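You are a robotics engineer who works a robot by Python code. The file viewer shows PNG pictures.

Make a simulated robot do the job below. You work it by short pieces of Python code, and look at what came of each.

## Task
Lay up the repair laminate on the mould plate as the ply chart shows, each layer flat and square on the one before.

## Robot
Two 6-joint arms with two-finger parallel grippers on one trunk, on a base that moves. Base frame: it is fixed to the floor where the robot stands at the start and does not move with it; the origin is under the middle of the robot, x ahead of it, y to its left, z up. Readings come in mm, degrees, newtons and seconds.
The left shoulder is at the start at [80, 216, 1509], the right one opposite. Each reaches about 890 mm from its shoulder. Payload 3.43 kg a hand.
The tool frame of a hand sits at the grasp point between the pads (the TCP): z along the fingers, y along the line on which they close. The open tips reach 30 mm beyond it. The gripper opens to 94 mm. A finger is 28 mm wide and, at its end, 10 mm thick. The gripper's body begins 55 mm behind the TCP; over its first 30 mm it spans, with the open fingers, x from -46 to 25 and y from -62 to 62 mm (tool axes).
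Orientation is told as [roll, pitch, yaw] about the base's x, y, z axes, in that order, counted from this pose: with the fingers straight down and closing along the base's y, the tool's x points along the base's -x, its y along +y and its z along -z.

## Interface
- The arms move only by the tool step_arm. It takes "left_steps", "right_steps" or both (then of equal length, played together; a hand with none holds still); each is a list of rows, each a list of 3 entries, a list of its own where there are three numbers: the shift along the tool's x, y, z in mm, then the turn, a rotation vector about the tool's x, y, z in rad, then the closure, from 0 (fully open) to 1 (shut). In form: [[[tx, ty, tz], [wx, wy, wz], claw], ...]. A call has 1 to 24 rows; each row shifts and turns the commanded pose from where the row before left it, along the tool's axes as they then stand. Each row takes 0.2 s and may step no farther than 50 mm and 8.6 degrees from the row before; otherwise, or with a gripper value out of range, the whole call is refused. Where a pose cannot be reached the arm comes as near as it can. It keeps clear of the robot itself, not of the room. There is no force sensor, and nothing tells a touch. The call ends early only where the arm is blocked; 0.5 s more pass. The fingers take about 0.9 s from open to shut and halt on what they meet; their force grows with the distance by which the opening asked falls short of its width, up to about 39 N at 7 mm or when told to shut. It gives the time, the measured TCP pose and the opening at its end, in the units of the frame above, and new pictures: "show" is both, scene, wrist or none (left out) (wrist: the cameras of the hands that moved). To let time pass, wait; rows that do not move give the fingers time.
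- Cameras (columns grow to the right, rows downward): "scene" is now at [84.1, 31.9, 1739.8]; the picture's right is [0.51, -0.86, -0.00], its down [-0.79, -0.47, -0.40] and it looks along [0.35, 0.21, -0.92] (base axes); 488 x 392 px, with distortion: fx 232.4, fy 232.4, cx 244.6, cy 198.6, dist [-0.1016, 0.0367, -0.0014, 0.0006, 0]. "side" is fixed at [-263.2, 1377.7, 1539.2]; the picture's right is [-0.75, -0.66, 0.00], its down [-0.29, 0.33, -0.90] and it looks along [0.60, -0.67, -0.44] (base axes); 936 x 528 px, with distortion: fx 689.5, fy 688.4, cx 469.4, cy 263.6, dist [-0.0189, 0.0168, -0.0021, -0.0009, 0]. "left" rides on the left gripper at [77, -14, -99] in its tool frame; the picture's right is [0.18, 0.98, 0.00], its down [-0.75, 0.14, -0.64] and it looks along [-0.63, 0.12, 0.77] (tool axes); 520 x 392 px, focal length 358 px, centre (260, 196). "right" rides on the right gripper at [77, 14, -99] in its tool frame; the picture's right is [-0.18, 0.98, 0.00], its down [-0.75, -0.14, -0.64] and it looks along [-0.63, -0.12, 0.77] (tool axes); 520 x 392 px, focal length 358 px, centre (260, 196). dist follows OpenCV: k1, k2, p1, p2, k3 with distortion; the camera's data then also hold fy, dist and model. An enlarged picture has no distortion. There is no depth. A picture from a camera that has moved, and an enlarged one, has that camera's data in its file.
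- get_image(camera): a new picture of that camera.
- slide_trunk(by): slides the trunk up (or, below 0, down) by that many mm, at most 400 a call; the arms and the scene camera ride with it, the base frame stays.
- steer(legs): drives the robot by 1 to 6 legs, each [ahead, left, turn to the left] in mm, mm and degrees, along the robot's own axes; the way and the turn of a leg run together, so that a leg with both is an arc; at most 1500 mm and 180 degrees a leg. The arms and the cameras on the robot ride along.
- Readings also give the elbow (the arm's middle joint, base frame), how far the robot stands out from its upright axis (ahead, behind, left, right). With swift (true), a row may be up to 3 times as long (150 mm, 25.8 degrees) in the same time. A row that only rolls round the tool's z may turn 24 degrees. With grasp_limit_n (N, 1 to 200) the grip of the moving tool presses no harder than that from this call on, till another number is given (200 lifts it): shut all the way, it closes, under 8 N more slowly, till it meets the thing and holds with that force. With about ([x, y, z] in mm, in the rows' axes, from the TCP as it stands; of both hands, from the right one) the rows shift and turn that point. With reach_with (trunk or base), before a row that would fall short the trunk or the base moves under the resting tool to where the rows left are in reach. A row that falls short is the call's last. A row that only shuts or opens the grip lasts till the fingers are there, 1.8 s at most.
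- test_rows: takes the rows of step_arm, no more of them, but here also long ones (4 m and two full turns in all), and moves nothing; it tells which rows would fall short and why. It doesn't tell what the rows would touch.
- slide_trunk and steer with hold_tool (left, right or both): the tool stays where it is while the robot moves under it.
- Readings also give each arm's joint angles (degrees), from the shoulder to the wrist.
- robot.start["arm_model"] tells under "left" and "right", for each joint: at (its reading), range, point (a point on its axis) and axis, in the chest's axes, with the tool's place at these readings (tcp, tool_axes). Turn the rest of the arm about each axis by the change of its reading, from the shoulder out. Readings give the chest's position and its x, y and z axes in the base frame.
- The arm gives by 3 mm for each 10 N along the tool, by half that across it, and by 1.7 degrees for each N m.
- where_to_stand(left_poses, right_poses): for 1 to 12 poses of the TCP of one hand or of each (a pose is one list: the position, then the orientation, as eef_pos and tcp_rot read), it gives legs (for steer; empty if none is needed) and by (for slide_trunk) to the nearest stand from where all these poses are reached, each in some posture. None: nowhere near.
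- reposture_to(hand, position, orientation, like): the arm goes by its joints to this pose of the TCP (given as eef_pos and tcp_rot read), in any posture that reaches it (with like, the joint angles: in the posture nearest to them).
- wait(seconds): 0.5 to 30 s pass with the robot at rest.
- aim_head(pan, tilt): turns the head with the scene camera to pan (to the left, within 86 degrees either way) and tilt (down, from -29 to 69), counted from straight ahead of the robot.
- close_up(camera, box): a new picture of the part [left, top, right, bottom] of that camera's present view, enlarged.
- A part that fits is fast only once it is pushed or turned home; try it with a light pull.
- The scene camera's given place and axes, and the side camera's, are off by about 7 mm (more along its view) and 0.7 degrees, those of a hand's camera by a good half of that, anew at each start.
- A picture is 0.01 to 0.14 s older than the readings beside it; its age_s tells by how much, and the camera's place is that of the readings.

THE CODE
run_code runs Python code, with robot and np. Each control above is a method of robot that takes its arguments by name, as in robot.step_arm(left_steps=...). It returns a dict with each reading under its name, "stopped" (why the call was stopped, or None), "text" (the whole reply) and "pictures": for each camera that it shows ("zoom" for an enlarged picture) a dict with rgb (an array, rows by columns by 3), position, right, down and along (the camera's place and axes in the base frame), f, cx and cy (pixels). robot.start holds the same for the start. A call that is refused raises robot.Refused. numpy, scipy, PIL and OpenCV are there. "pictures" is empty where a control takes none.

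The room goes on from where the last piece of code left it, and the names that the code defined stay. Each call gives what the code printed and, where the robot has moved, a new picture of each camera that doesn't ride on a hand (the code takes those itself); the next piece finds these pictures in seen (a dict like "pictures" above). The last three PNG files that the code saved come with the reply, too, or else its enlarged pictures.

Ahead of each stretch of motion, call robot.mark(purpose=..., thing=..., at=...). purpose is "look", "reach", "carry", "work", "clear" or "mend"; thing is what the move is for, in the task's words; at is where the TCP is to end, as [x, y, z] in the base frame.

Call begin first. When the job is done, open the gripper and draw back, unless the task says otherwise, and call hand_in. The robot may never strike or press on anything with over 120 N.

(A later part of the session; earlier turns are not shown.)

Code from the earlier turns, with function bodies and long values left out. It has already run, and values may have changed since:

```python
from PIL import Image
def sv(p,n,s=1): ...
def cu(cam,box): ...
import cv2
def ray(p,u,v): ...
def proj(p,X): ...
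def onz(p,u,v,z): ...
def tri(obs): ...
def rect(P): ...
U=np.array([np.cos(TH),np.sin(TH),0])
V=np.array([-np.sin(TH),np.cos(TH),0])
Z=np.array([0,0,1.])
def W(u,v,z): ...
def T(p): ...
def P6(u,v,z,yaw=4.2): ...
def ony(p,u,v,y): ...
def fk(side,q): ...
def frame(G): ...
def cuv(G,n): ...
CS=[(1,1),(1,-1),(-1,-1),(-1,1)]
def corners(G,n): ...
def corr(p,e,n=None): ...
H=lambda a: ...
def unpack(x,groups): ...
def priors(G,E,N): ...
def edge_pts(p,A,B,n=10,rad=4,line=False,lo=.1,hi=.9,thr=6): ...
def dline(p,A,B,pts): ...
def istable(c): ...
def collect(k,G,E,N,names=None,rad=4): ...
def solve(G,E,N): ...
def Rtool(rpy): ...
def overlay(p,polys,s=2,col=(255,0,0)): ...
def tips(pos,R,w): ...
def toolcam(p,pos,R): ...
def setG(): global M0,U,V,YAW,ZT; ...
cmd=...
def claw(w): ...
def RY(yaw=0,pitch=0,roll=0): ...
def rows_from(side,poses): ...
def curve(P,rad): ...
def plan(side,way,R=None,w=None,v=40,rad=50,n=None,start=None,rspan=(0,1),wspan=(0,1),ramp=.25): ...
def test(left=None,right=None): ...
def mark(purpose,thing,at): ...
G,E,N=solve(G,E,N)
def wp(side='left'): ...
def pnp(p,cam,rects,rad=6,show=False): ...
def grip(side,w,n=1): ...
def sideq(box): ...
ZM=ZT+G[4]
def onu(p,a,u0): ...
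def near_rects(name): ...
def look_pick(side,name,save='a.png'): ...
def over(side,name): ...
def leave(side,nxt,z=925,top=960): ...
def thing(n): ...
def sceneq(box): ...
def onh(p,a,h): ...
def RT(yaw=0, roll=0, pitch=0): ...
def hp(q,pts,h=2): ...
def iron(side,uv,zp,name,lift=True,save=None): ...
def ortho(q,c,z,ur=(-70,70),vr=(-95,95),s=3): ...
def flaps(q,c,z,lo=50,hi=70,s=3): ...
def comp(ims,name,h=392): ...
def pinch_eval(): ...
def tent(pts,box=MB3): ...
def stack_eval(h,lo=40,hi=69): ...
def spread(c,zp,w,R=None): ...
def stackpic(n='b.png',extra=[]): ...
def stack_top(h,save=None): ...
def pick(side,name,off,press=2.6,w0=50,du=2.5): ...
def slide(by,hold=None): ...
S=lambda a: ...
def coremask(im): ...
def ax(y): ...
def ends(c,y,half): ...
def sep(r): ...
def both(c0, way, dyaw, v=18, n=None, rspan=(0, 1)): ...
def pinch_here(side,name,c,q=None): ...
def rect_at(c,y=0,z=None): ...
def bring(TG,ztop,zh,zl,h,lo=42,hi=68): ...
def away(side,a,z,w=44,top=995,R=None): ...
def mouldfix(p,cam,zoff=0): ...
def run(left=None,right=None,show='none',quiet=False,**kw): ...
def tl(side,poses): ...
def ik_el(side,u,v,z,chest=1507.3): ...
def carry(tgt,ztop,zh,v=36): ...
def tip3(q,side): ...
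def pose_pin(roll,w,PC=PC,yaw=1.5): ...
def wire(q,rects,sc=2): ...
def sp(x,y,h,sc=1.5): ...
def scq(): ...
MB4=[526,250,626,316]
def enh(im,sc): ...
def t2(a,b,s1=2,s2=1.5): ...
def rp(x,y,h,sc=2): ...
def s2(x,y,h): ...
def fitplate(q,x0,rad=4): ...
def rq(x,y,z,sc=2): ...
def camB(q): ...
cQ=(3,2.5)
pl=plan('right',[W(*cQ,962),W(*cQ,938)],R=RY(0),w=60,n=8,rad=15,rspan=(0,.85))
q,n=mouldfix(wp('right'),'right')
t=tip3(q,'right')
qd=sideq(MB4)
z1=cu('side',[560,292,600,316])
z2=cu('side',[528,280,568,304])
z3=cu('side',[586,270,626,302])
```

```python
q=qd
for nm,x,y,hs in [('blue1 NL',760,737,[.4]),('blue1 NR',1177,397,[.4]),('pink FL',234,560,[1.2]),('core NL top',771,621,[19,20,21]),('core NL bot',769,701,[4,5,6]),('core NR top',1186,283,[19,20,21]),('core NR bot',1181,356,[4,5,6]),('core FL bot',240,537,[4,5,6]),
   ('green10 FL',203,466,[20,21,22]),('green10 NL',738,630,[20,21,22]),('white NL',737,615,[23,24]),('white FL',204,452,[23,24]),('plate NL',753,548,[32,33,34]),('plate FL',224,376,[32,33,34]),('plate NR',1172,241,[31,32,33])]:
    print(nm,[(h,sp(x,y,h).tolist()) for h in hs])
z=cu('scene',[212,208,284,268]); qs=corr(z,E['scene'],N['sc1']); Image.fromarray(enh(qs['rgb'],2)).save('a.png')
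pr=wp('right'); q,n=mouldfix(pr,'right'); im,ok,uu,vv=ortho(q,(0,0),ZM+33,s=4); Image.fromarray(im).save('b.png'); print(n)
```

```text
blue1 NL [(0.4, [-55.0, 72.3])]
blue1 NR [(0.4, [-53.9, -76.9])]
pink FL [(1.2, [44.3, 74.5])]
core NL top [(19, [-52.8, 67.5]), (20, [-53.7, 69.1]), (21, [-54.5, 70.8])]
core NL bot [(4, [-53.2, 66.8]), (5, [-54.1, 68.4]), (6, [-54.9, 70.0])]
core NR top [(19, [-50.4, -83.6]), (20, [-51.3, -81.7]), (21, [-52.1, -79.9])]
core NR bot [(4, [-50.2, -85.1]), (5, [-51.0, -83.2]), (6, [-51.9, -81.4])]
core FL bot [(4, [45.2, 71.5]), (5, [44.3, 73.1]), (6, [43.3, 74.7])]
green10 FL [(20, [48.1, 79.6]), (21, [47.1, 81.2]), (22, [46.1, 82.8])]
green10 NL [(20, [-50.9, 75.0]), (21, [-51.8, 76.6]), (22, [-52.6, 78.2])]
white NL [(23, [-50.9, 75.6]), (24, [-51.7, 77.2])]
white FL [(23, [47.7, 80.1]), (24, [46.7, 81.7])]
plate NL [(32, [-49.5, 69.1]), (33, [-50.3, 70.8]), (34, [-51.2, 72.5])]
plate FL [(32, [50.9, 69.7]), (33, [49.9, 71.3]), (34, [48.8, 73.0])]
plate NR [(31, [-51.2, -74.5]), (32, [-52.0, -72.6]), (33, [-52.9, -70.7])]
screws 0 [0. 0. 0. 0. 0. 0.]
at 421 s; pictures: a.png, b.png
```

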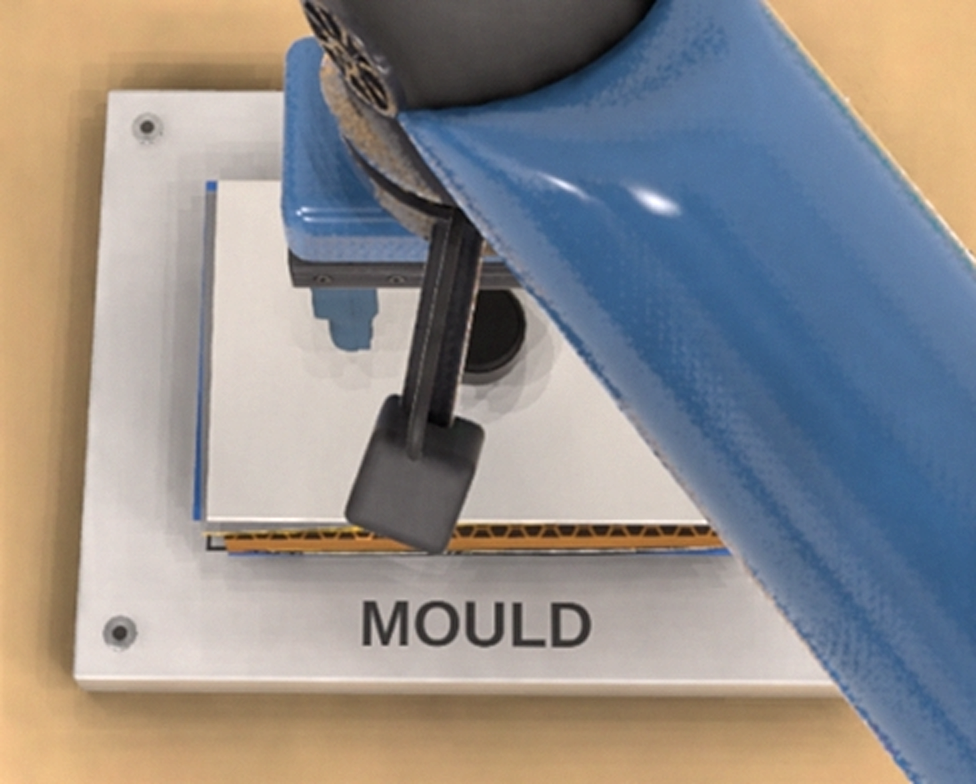

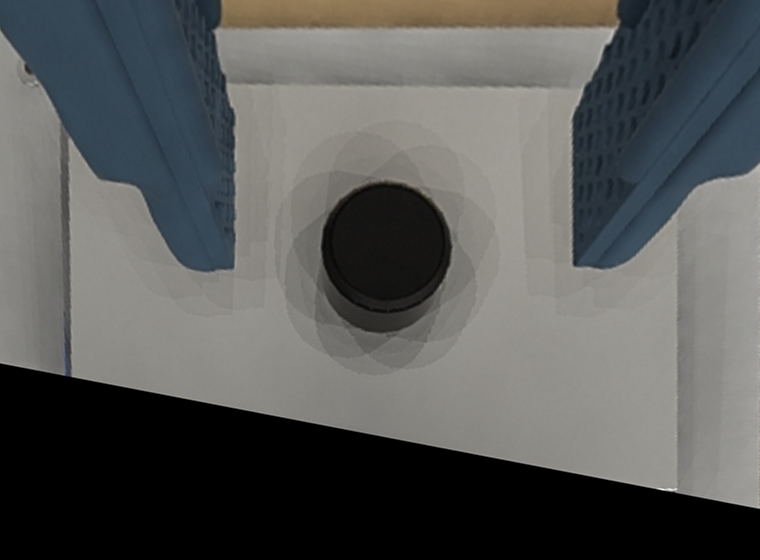

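```python
aL=(30+5.5,97+1); aR=(-33+3.7,-97+2)
plL=plan('left',[W(40,130,1010),W(*aL,975),W(*aL,912)],R=RY(0),w=0,rad=40,n=14,rspan=(0,.6),wspan=(0,.6))
plR=plan('right',[W(*aR,978),W(*aR,910)],R=RY(0),w=0,rad=25,n=14,wspan=(.2,.6))
print(robot.test_rows(left_steps=rows_from('left',plL+[[W(35.5,86,912),RY(0),1.]]),right_steps=rows_from('right',plR+[[W(-26,-82,910),RY(0),1.]]))['text'])
mark('mend','honeycomb core and plies',W(-26,-83,910))
r=run(left=plL,right=plR)
ims=[]
for s in('left','right'):
    q,n=mouldfix(wp(s),s); t=tip3(q,s); print(s,n,T(t),t[2]-ZM); ims.append(q['rgb'])
comp(ims,'a.png',560)
qd=sideq(MB4); Image.fromarray(enh(qd['rgb'],1.5)).save('b.png')
z=cu('scene',[207,204,289,272]); qs=corr(z,E['scene'],N['sc1']); Image.fromarray(enh(qs['rgb'],2)).save('c.png')
```

```text
every row is in reach
left t 424.5 uv [32.59 97.65] z 911.4 err [-2.88 -0.56 -0.6 ] rot [0.3, 0.2, 4.4] w 0.0 chest 1508.1
right t 424.5 uv [-30.03 -97.29] z 912.0 err [-0.57 -2.34  2.  ] rot [-0.2, 0.4, 4.4] w 0.0 chest 1508.1
screws 0 left [0. 0. 0. 0. 0. 0.] [31.07 95.48] 10.325973584853841
screws 0 right [0. 0. 0. 0. 0. 0.] [-32.63 -98.14] 9.926288546049477
at 425 s; pictures: scene, side, a.png, b.png, c.png
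```

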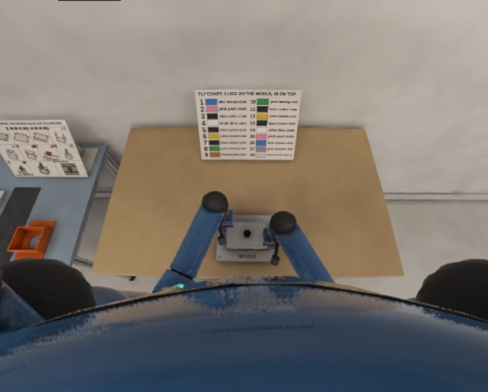

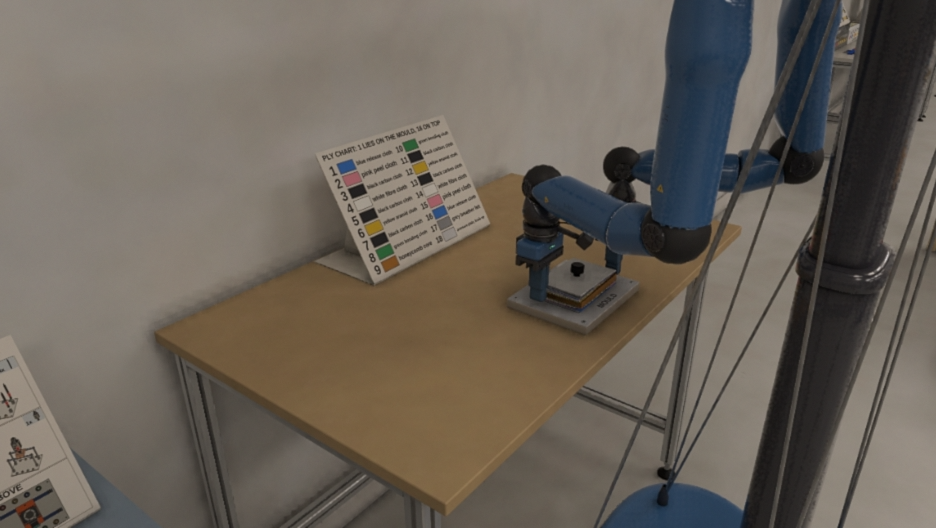

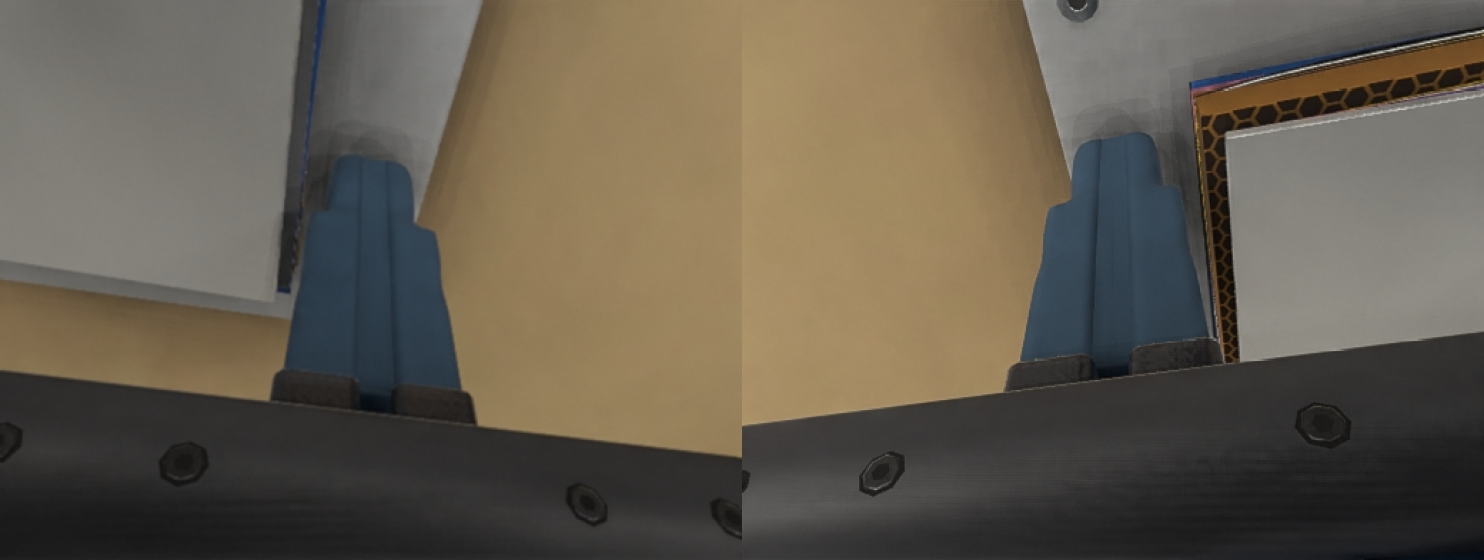

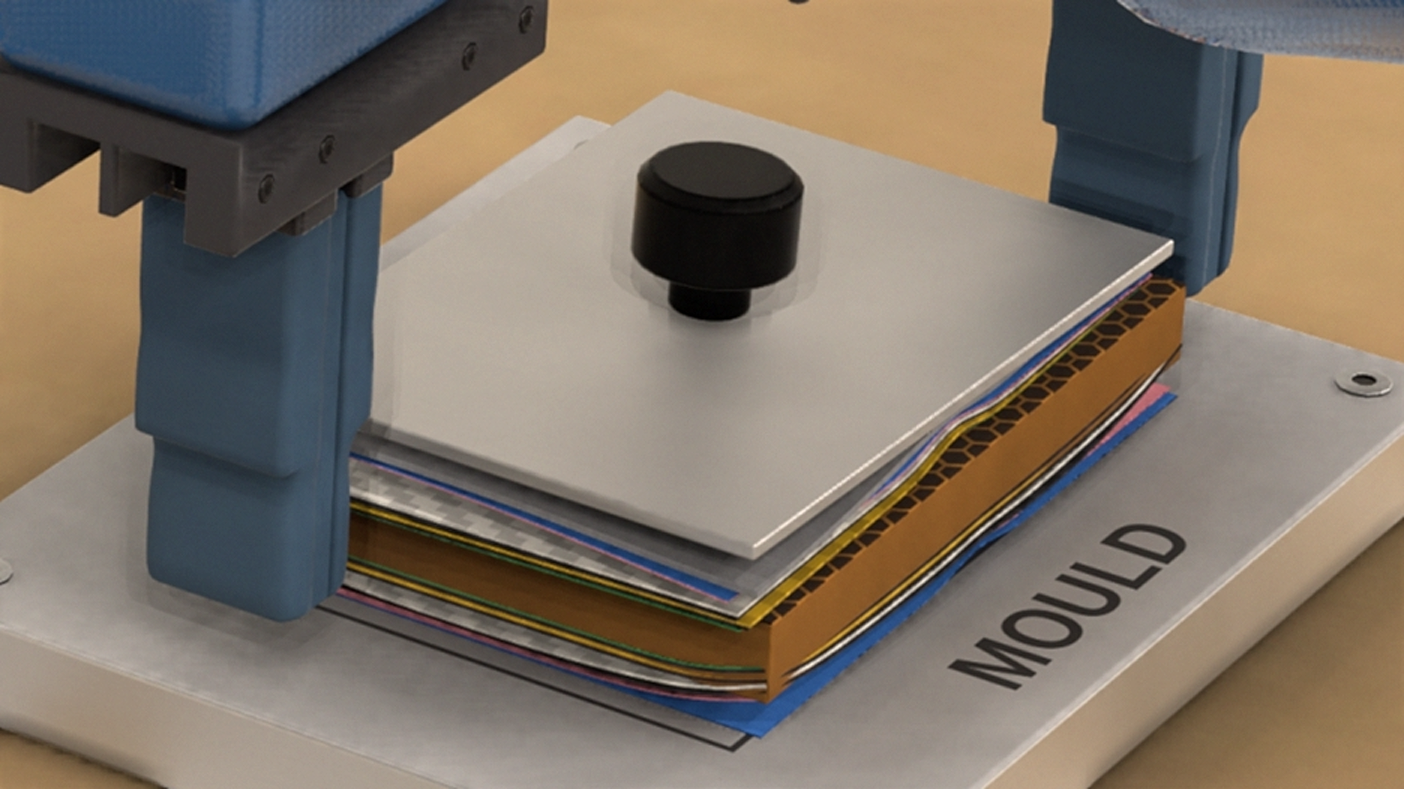

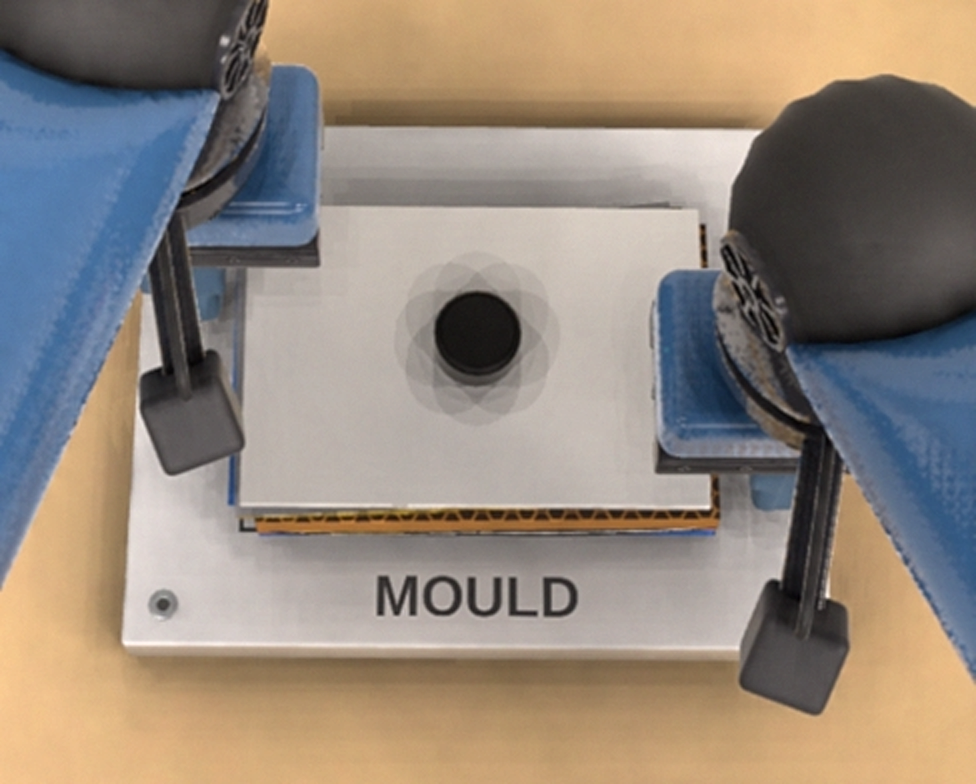

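```python
zl=corr(cu('left',[130,40,330,230]),E['left']); zr=corr(cu('right',[220,0,420,190]),E['right'])
comp([cv2.resize(zl['rgb'],None,fx=2,fy=2,interpolation=cv2.INTER_CUBIC)],'a.png',784); comp([cv2.resize(zr['rgb'],None,fx=2,fy=2,interpolation=cv2.INTER_CUBIC)],'b.png',784)
ql=corr(wp('left'),E['left']); qr=corr(wp('right'),E['right'])
s=560/392
def wq(q,x,y,h): return T(onz(q,(x+.5)/s-.5,(y+.5)/s-.5,ZM+h)).round(1)
print('L blue edge',wq(ql,326,0,25.5),wq(ql,305,190,28),wq(ql,290,293,29),'plate edge',wq(ql,303,0,32.5),wq(ql,274,300,33))
print('L finger',wq(ql,332,180,20),wq(ql,413,195,20),'step',wq(ql,312,212,33),wq(ql,434,230,33))
print('R core NR top',wq(qr,1200-742,116,18.5),'core right edge',wq(qr,1221-742,340,18.5),'plate NR',wq(qr,1225-742,135,30),'blue1 NR',wq(qr,1189-742,82,-1),'screw',wq(qr,1078-742,3,-1))
print('R finger',wq(qr,1072-742,175,20),wq(qr,1158-742,160,20))
```

```text
L blue edge [-20.1  79.3] [19.9 80. ] [52.  79.7] plate edge [-20.8  75.6] [51.7 75.9]
L finger [20.6 86.1] [ 20.8 106.9] step [22.4 82.5] [ 21.7 111.5]
R core NR top [-51.8 -76.9] core right edge [ 23.8 -76.4] plate NR [-51.5 -73. ] blue1 NR [-53.  -77.3] screw [ -76.1 -101.1]
R finger [ -43.3 -109.2] [-43.4 -87.8]
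at 425 s; pictures: a.png, b.png
```

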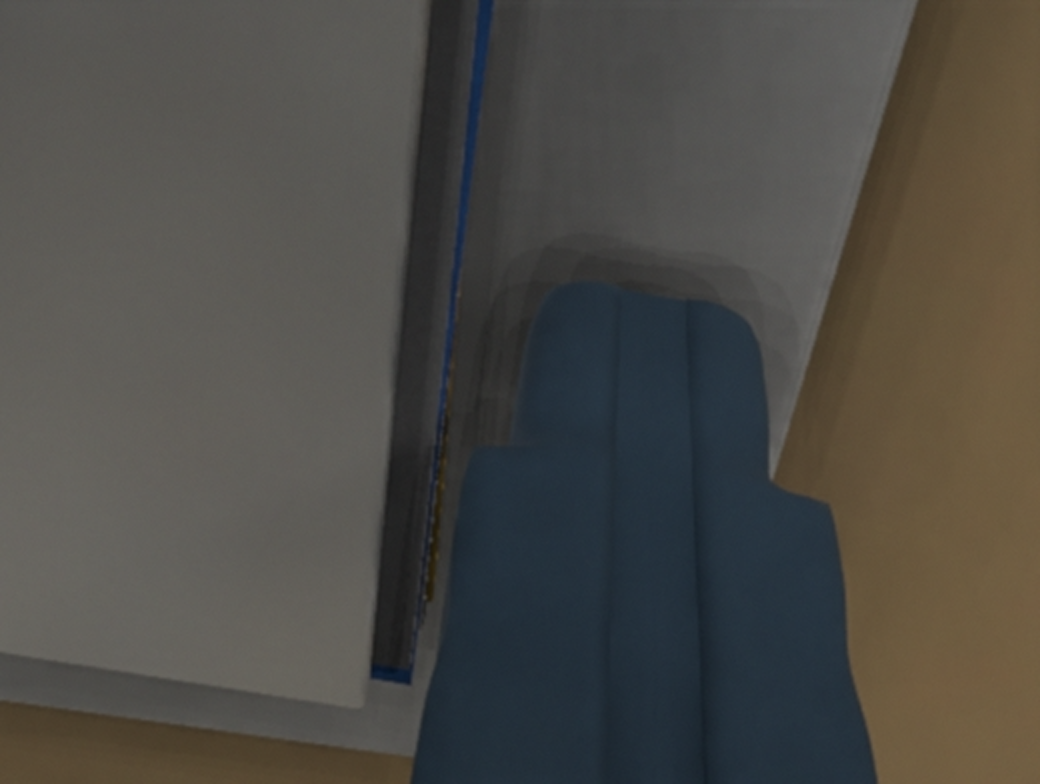

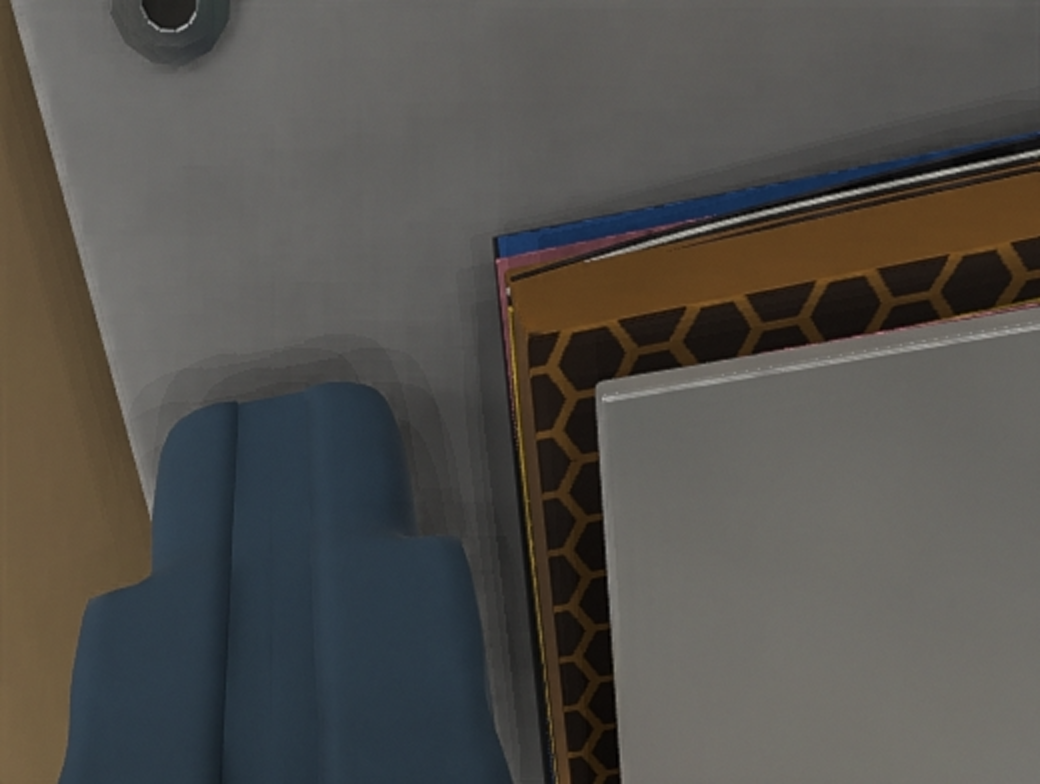

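```python
pL=cmd['left'][0].copy(); pR=cmd['right'][0].copy()
L1=pL-V*5.0+Z*3; R1_=pR+V*10.3+Z*2
L2=L1-V*4.5; R2=R1_+V*4.2+U*3.2
plL=plan('left',[L1],n=3,ramp=.01); plL+=plan('left',[L2],n=5,start=plL[-1],ramp=.01)
plR=plan('right',[R1_],n=3,ramp=.01); plR+=plan('right',[R2],n=5,start=plR[-1],ramp=.01)
r=run(left=plL,right=plR)
def views():
    global zl,zr,qd,qs,ql,qr
    zl=corr(cu('left',[130,40,330,230]),E['left']); zr=corr(cu('right',[220,0,420,190]),E['right'])
    comp([enh(zl['rgb'],1.5),enh(zr['rgb'],1.5)],'a.png',588)
    ql=corr(wp('left'),E['left']); qr=corr(wp('right'),E['right'])
    for s_,q_ in(('left',ql),('right',qr)): t=tip3(q_,s_); print(s_,T(t),t[2]-ZM)
    qd=sideq(MB4); Image.fromarray(enh(qd['rgb'],1.5)).save('b.png')
    z=cu('scene',[207,204,289,272]); qs=corr(z,E['scene'],N['sc1']); Image.fromarray(enh(qs['rgb'],2)).save('c.png')
views()
```

```text
left t 426.5 uv [32.62 89.73] z 915.7 err [-2.96  1.02  0.7 ] rot [0.2, 0.1, 4.2] w 0.0 chest 1508.1
right t 426.5 uv [-28.25 -83.48] z 914.0 err [-1.93 -3.13  2.  ] rot [-0.3, 0.4, 4.4] w 0.0 chest 1508.1
left [30.56 86.9 ] 13.628211106239746
right [-31.53 -82.78] 11.916333119842761
at 427 s; pictures: scene, side, a.png, b.png, c.png
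```

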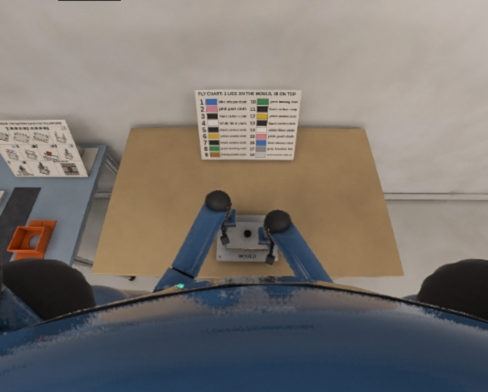

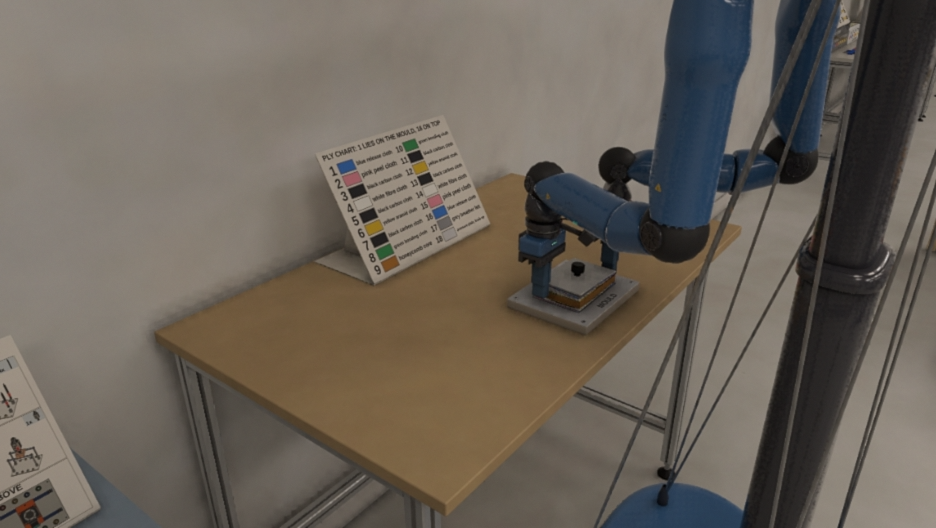

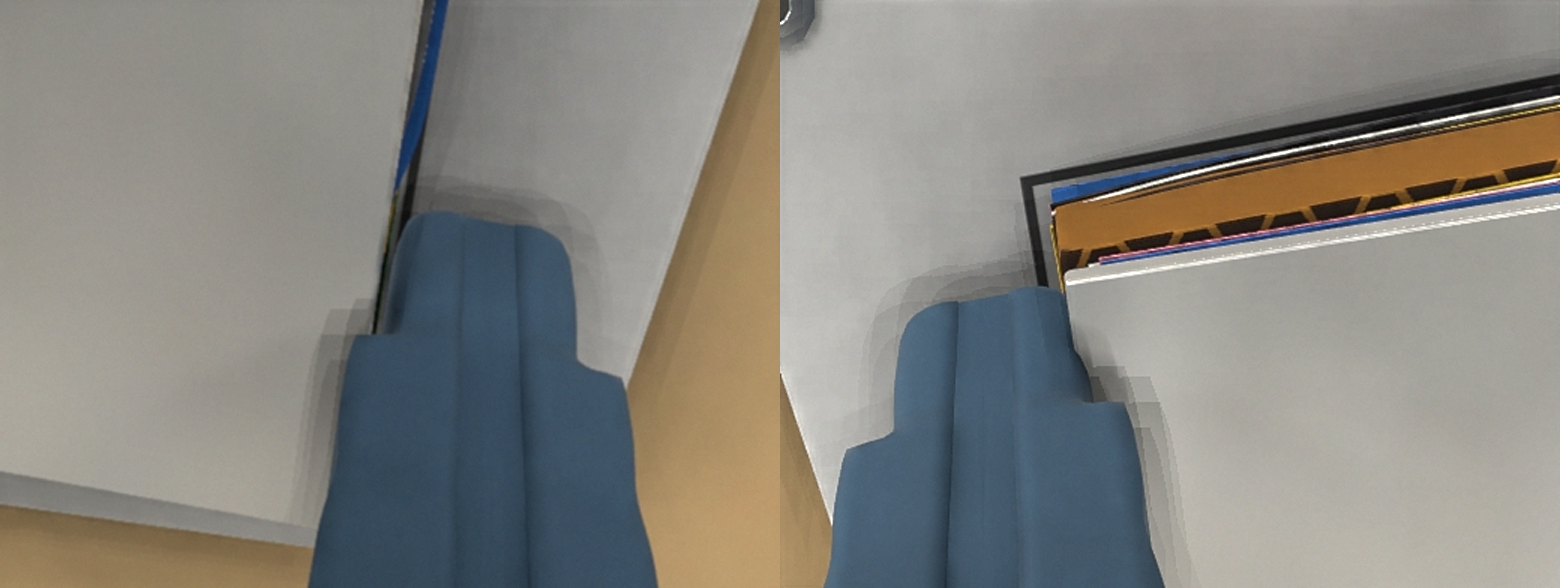

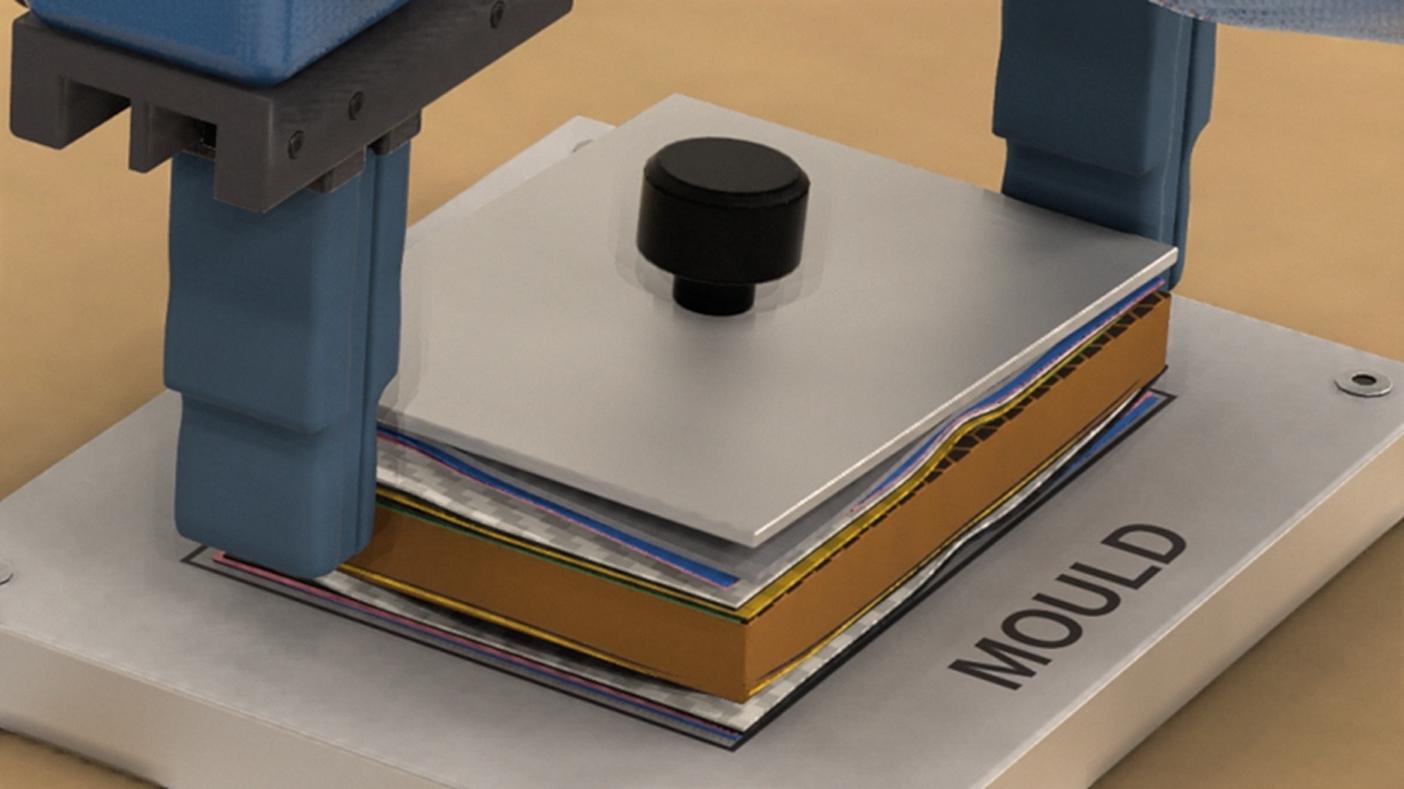

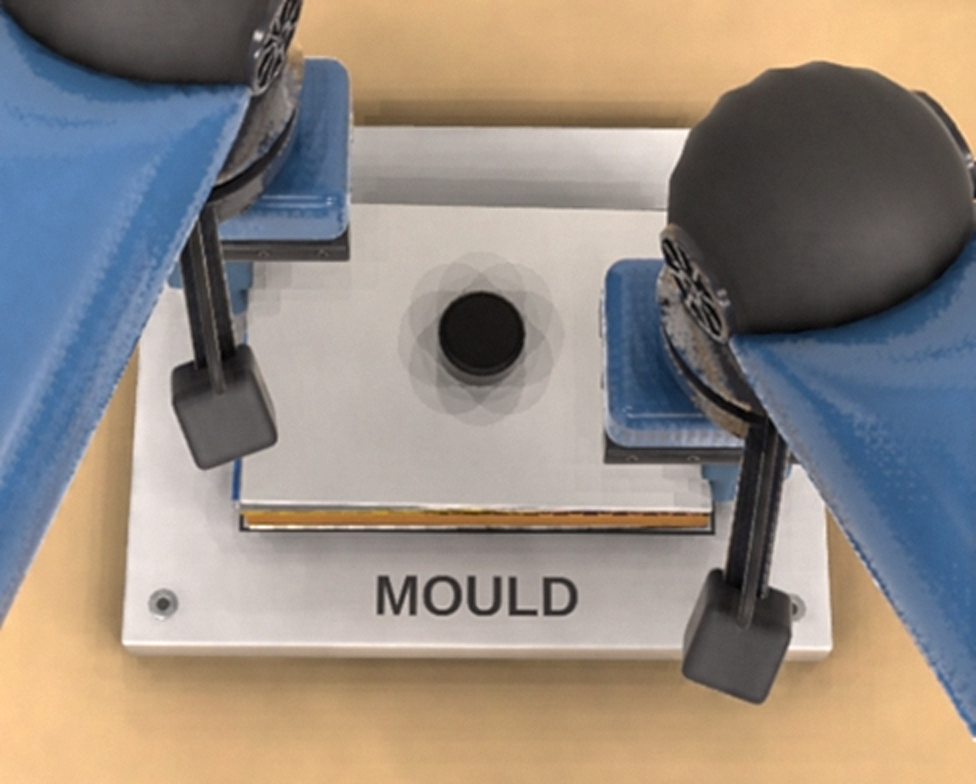

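```python
z1=cu('side',[560,292,600,316]); z3=cu('side',[586,270,626,302]); z2=cu('side',[528,284,568,308])
comp([enh(z2['rgb'],1),enh(z1['rgb'],1)],'a.png',450); comp([enh(z3['rgb'],1.3)],'b.png',600)
z4=cu('right',[290,20,430,110]); comp([enh(z4['rgb'],2)],'c.png',784)
```

```text
at 427 s; pictures: a.png, b.png, c.png
```

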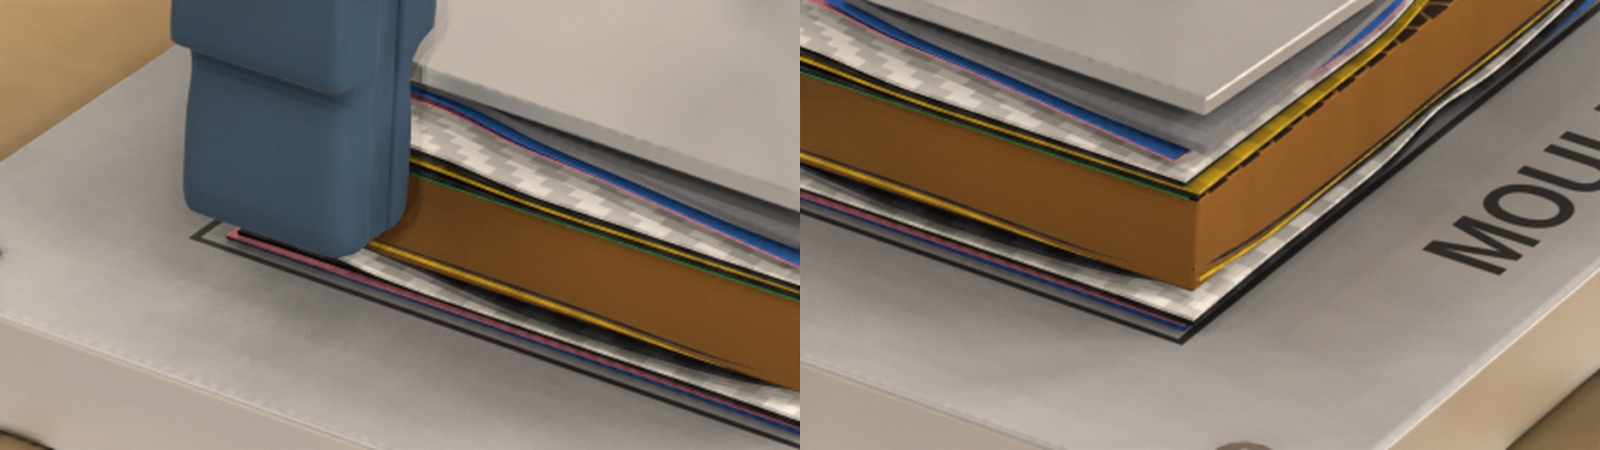

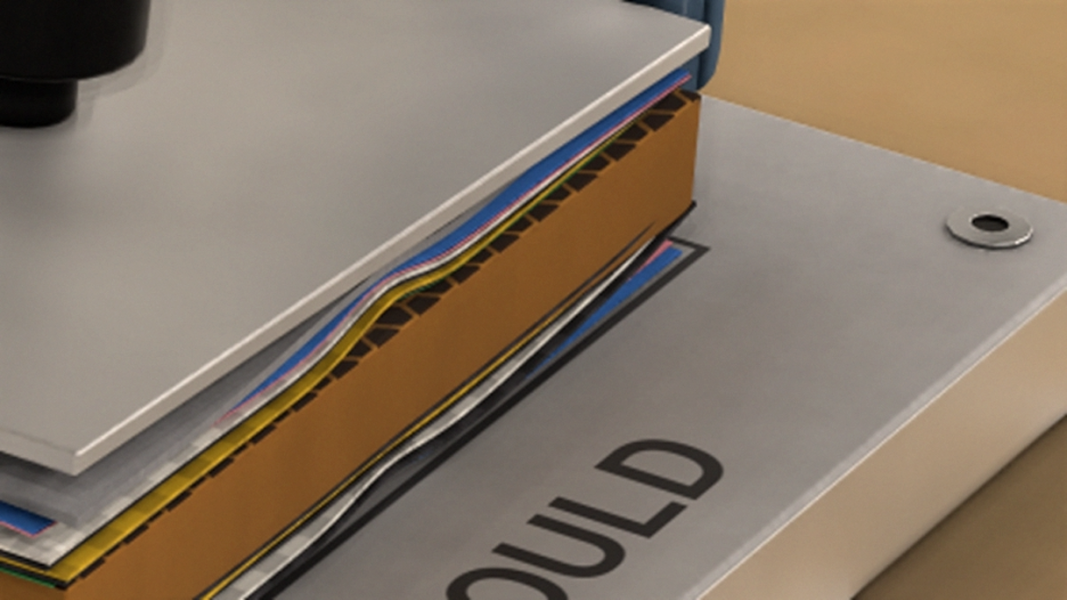

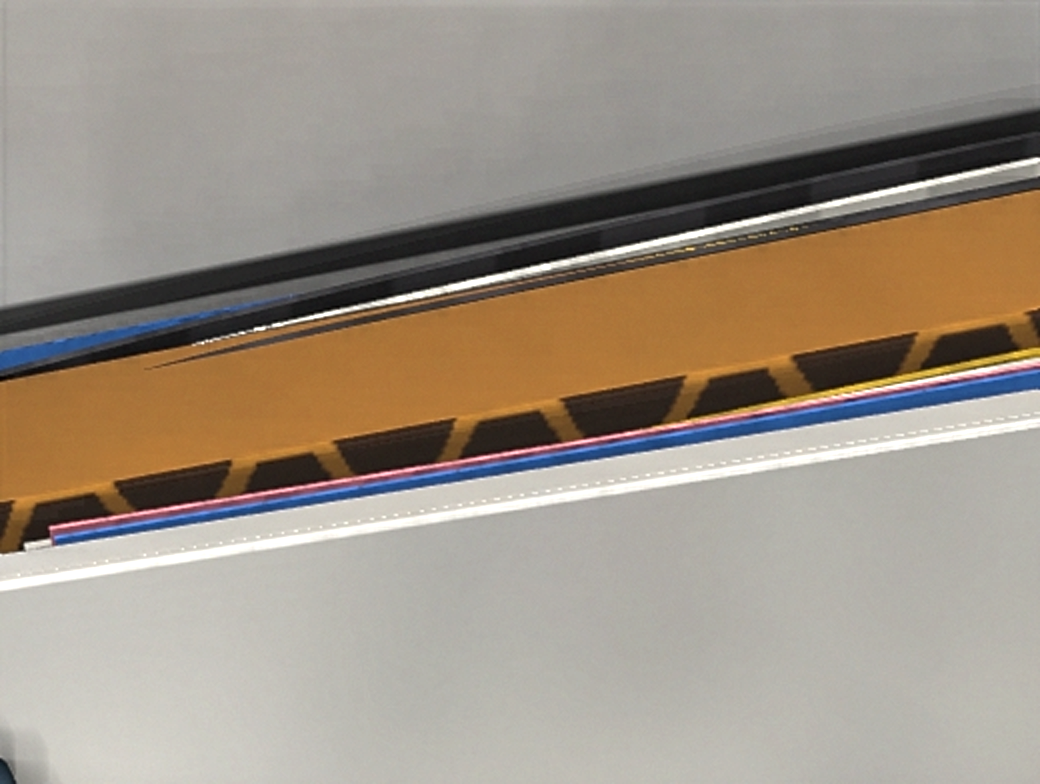

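```python
pL=cmd['left'][0].copy(); pR=cmd['right'][0].copy()
plL=plan('left',[pL+V*12],n=3,ramp=.01); plR=plan('right',[pR-V*12],n=3,ramp=.01)
plL+=plan('left',[pL+V*45+Z*50,W(40,290,1030)],R=RT(0,0,-12),w=94,n=9,start=plL[-1],rad=40,ramp=.2,wspan=(.3,1),rspan=(.3,1))
plR+=plan('right',[pR-V*45+Z*50,W(20,-290,1030)],R=RT(0,0,-12),w=94,n=9,start=plR[-1],rad=40,ramp=.2,wspan=(.3,1),rspan=(.3,1))
for pl_ in (plL,plR):
    for x in pl_: x[2]=float(np.clip(x[2],0,1))
mark('clear','laminate stack',W(20,-290,1030))
r=run(left=plL,right=plR)
qd=sideq(MB4); Image.fromarray(enh(qd['rgb'],1.5)).save('b.png')
qs=scq(); Image.fromarray(cv2.resize(qs['rgb'],None,fx=2,fy=2,interpolation=cv2.INTER_CUBIC)).save('a.png')
Image.fromarray(stack_top(33)).save('c.png')
```

```text
left t 430.2 uv [ 39.02 290.58] z 1030.1 err [-1.02  0.51  0.1 ] rot [0.2, -12.1, 3.9] w 93.6 chest 1508.1
right t 430.2 uv [  19.55 -293.41] z 1034.9 err [-0.21 -3.44  4.9 ] rot [-0.2, -11.5, 4.2] w 93.6 chest 1508.1
[[1.3 0.7]
 [0.3 0.9]
 [0.3 0.5]
 [1.3 0.5]]
at 430 s; pictures: scene, side, b.png, a.png, c.png
```

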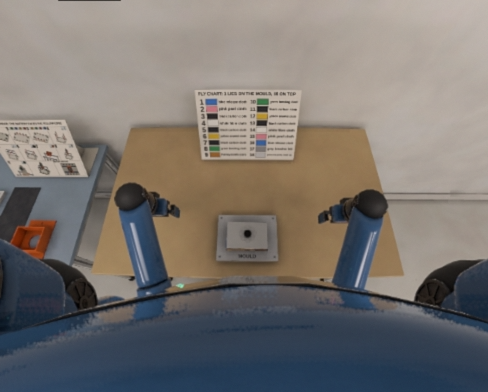

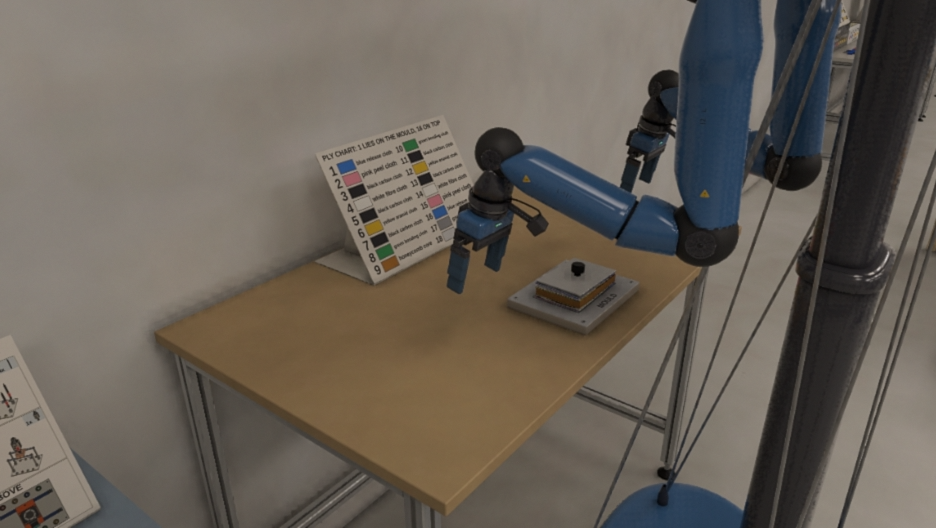

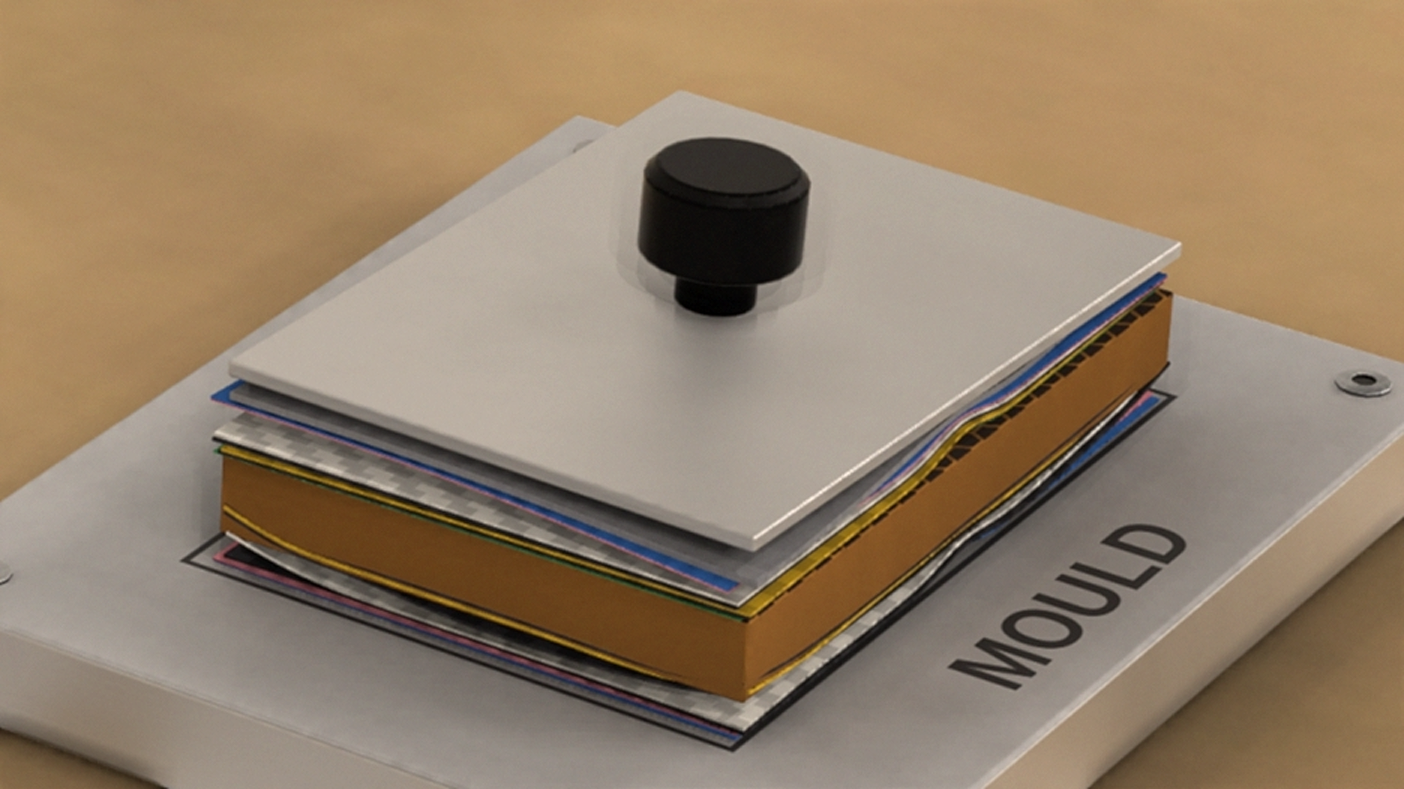

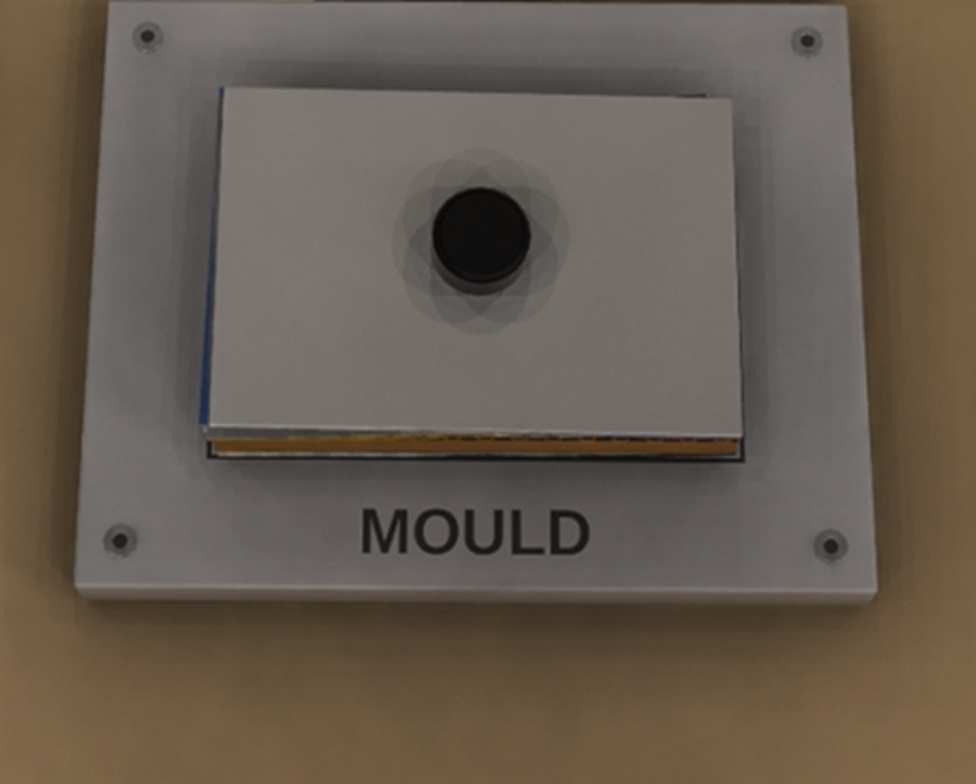

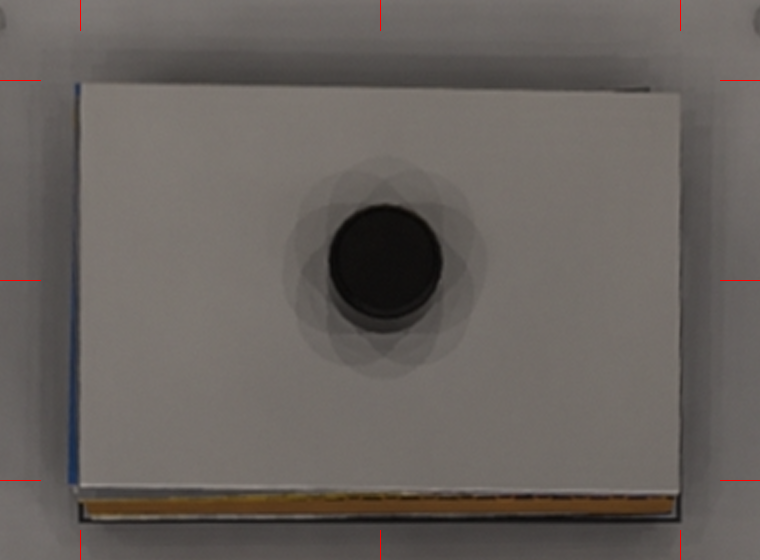

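```python
for nm,a,b in [('plate FL',(224,87),(229,364)),('plate NL',(210,425),(754,541)),('plate NR',(741,433),(1182,243)),('plate FR',(732,99),(680,91)),('blue FL',(220,88),(209,399)),('blue NL',(199,424),(730,589)),('core NL',(212,437),(748,621))]:
    print(nm,t2(a,b))
for yaw,pit,P_ in [(135,-8,(190,-165,1010)),(125,-8,(170,-180,1005)),(135,0,(167,-142,1015)),(115,-8,(150,-190,1000))]:
    pl=plan('right',[W(*P_)],R=RT(yaw,0,pit),ramp=.1); print(yaw,pit,len(pl),tl('right',pl))
```

```text
plate FL [47.4 74.4 37.4  0.3]
plate NL [-52.2  74.4  36.5   0.1]
plate NR [-52.4 -74.8  31.    0.5]
plate FR [ 46.9 -75.4  31.5   0.2]
blue FL [49.6 76.2 30.8  0. ]
blue NL [-50.3  78.1  28.8   0.3]
core NL [-52.3  74.9  22.2   0.2]
135 -8 21 ok
125 -8 19 ok
135 0 21 ok
115 -8 18 ok
at 430 s; pictures: scene, side
```

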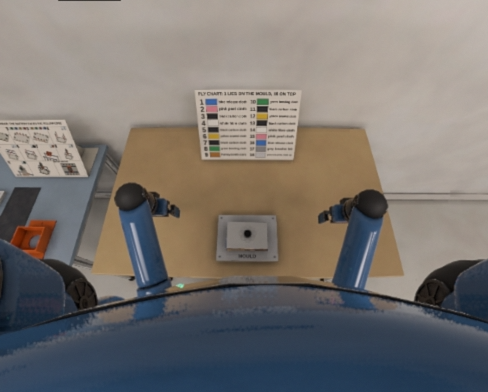

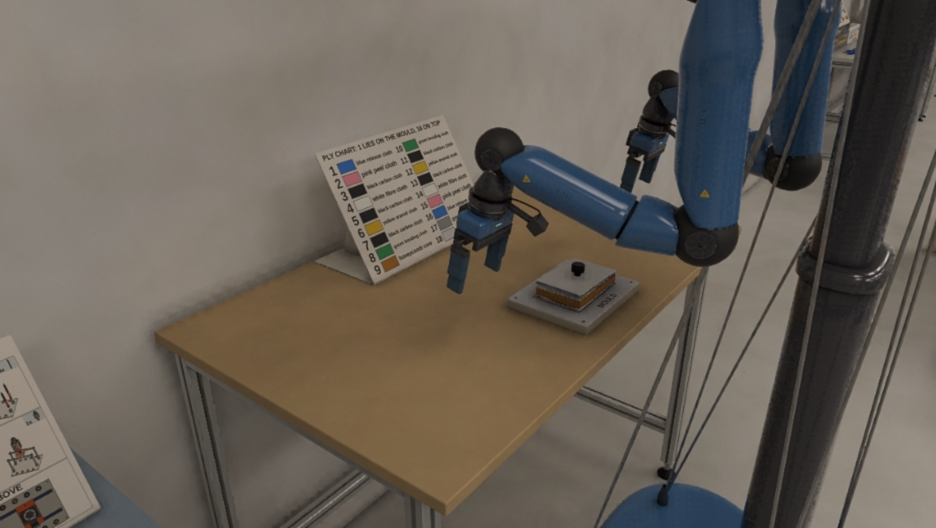

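```python
mark('look','laminate stack',W(190,-165,1005))
r=run(right=plan('right',[W(190,-165,1005)],R=RT(135,0,-8),ramp=.1))
p=corr(wp('right'),E['right']); P=proj(p,np.array([W(a*52,b*77,ZM+h) for a,b in CS for h in(0,36)])); print(P.min(0),P.max(0))
x0,y0=P.min(0)-6; x1,y1=P.max(0)+6
z=cu('right',[int(x0),int(y0),int(x1),int(y1)]); Image.fromarray(enh(z['rgb'],2.4)).save('a.png')
P=proj(p,np.array([W(50,b,ZM+h) for b in(-45,40) for h in(10,38)])); x0,y0=P.min(0)-3; x1,y1=P.max(0)+3
z=cu('right',[int(x0),int(y0),int(x1),int(y1)]); Image.fromarray(enh(z['rgb'],2.4)).save('b.png')
```

```text
right t 434.6 uv [ 188.29 -165.29] z 1005.4 err [-1.69 -0.41  0.4 ] rot [0.3, -8.0, 139.3] w 93.6 chest 1508.1
[240.4  191.69] [418.21 317.59]
at 435 s; pictures: scene, side, a.png, b.png
```

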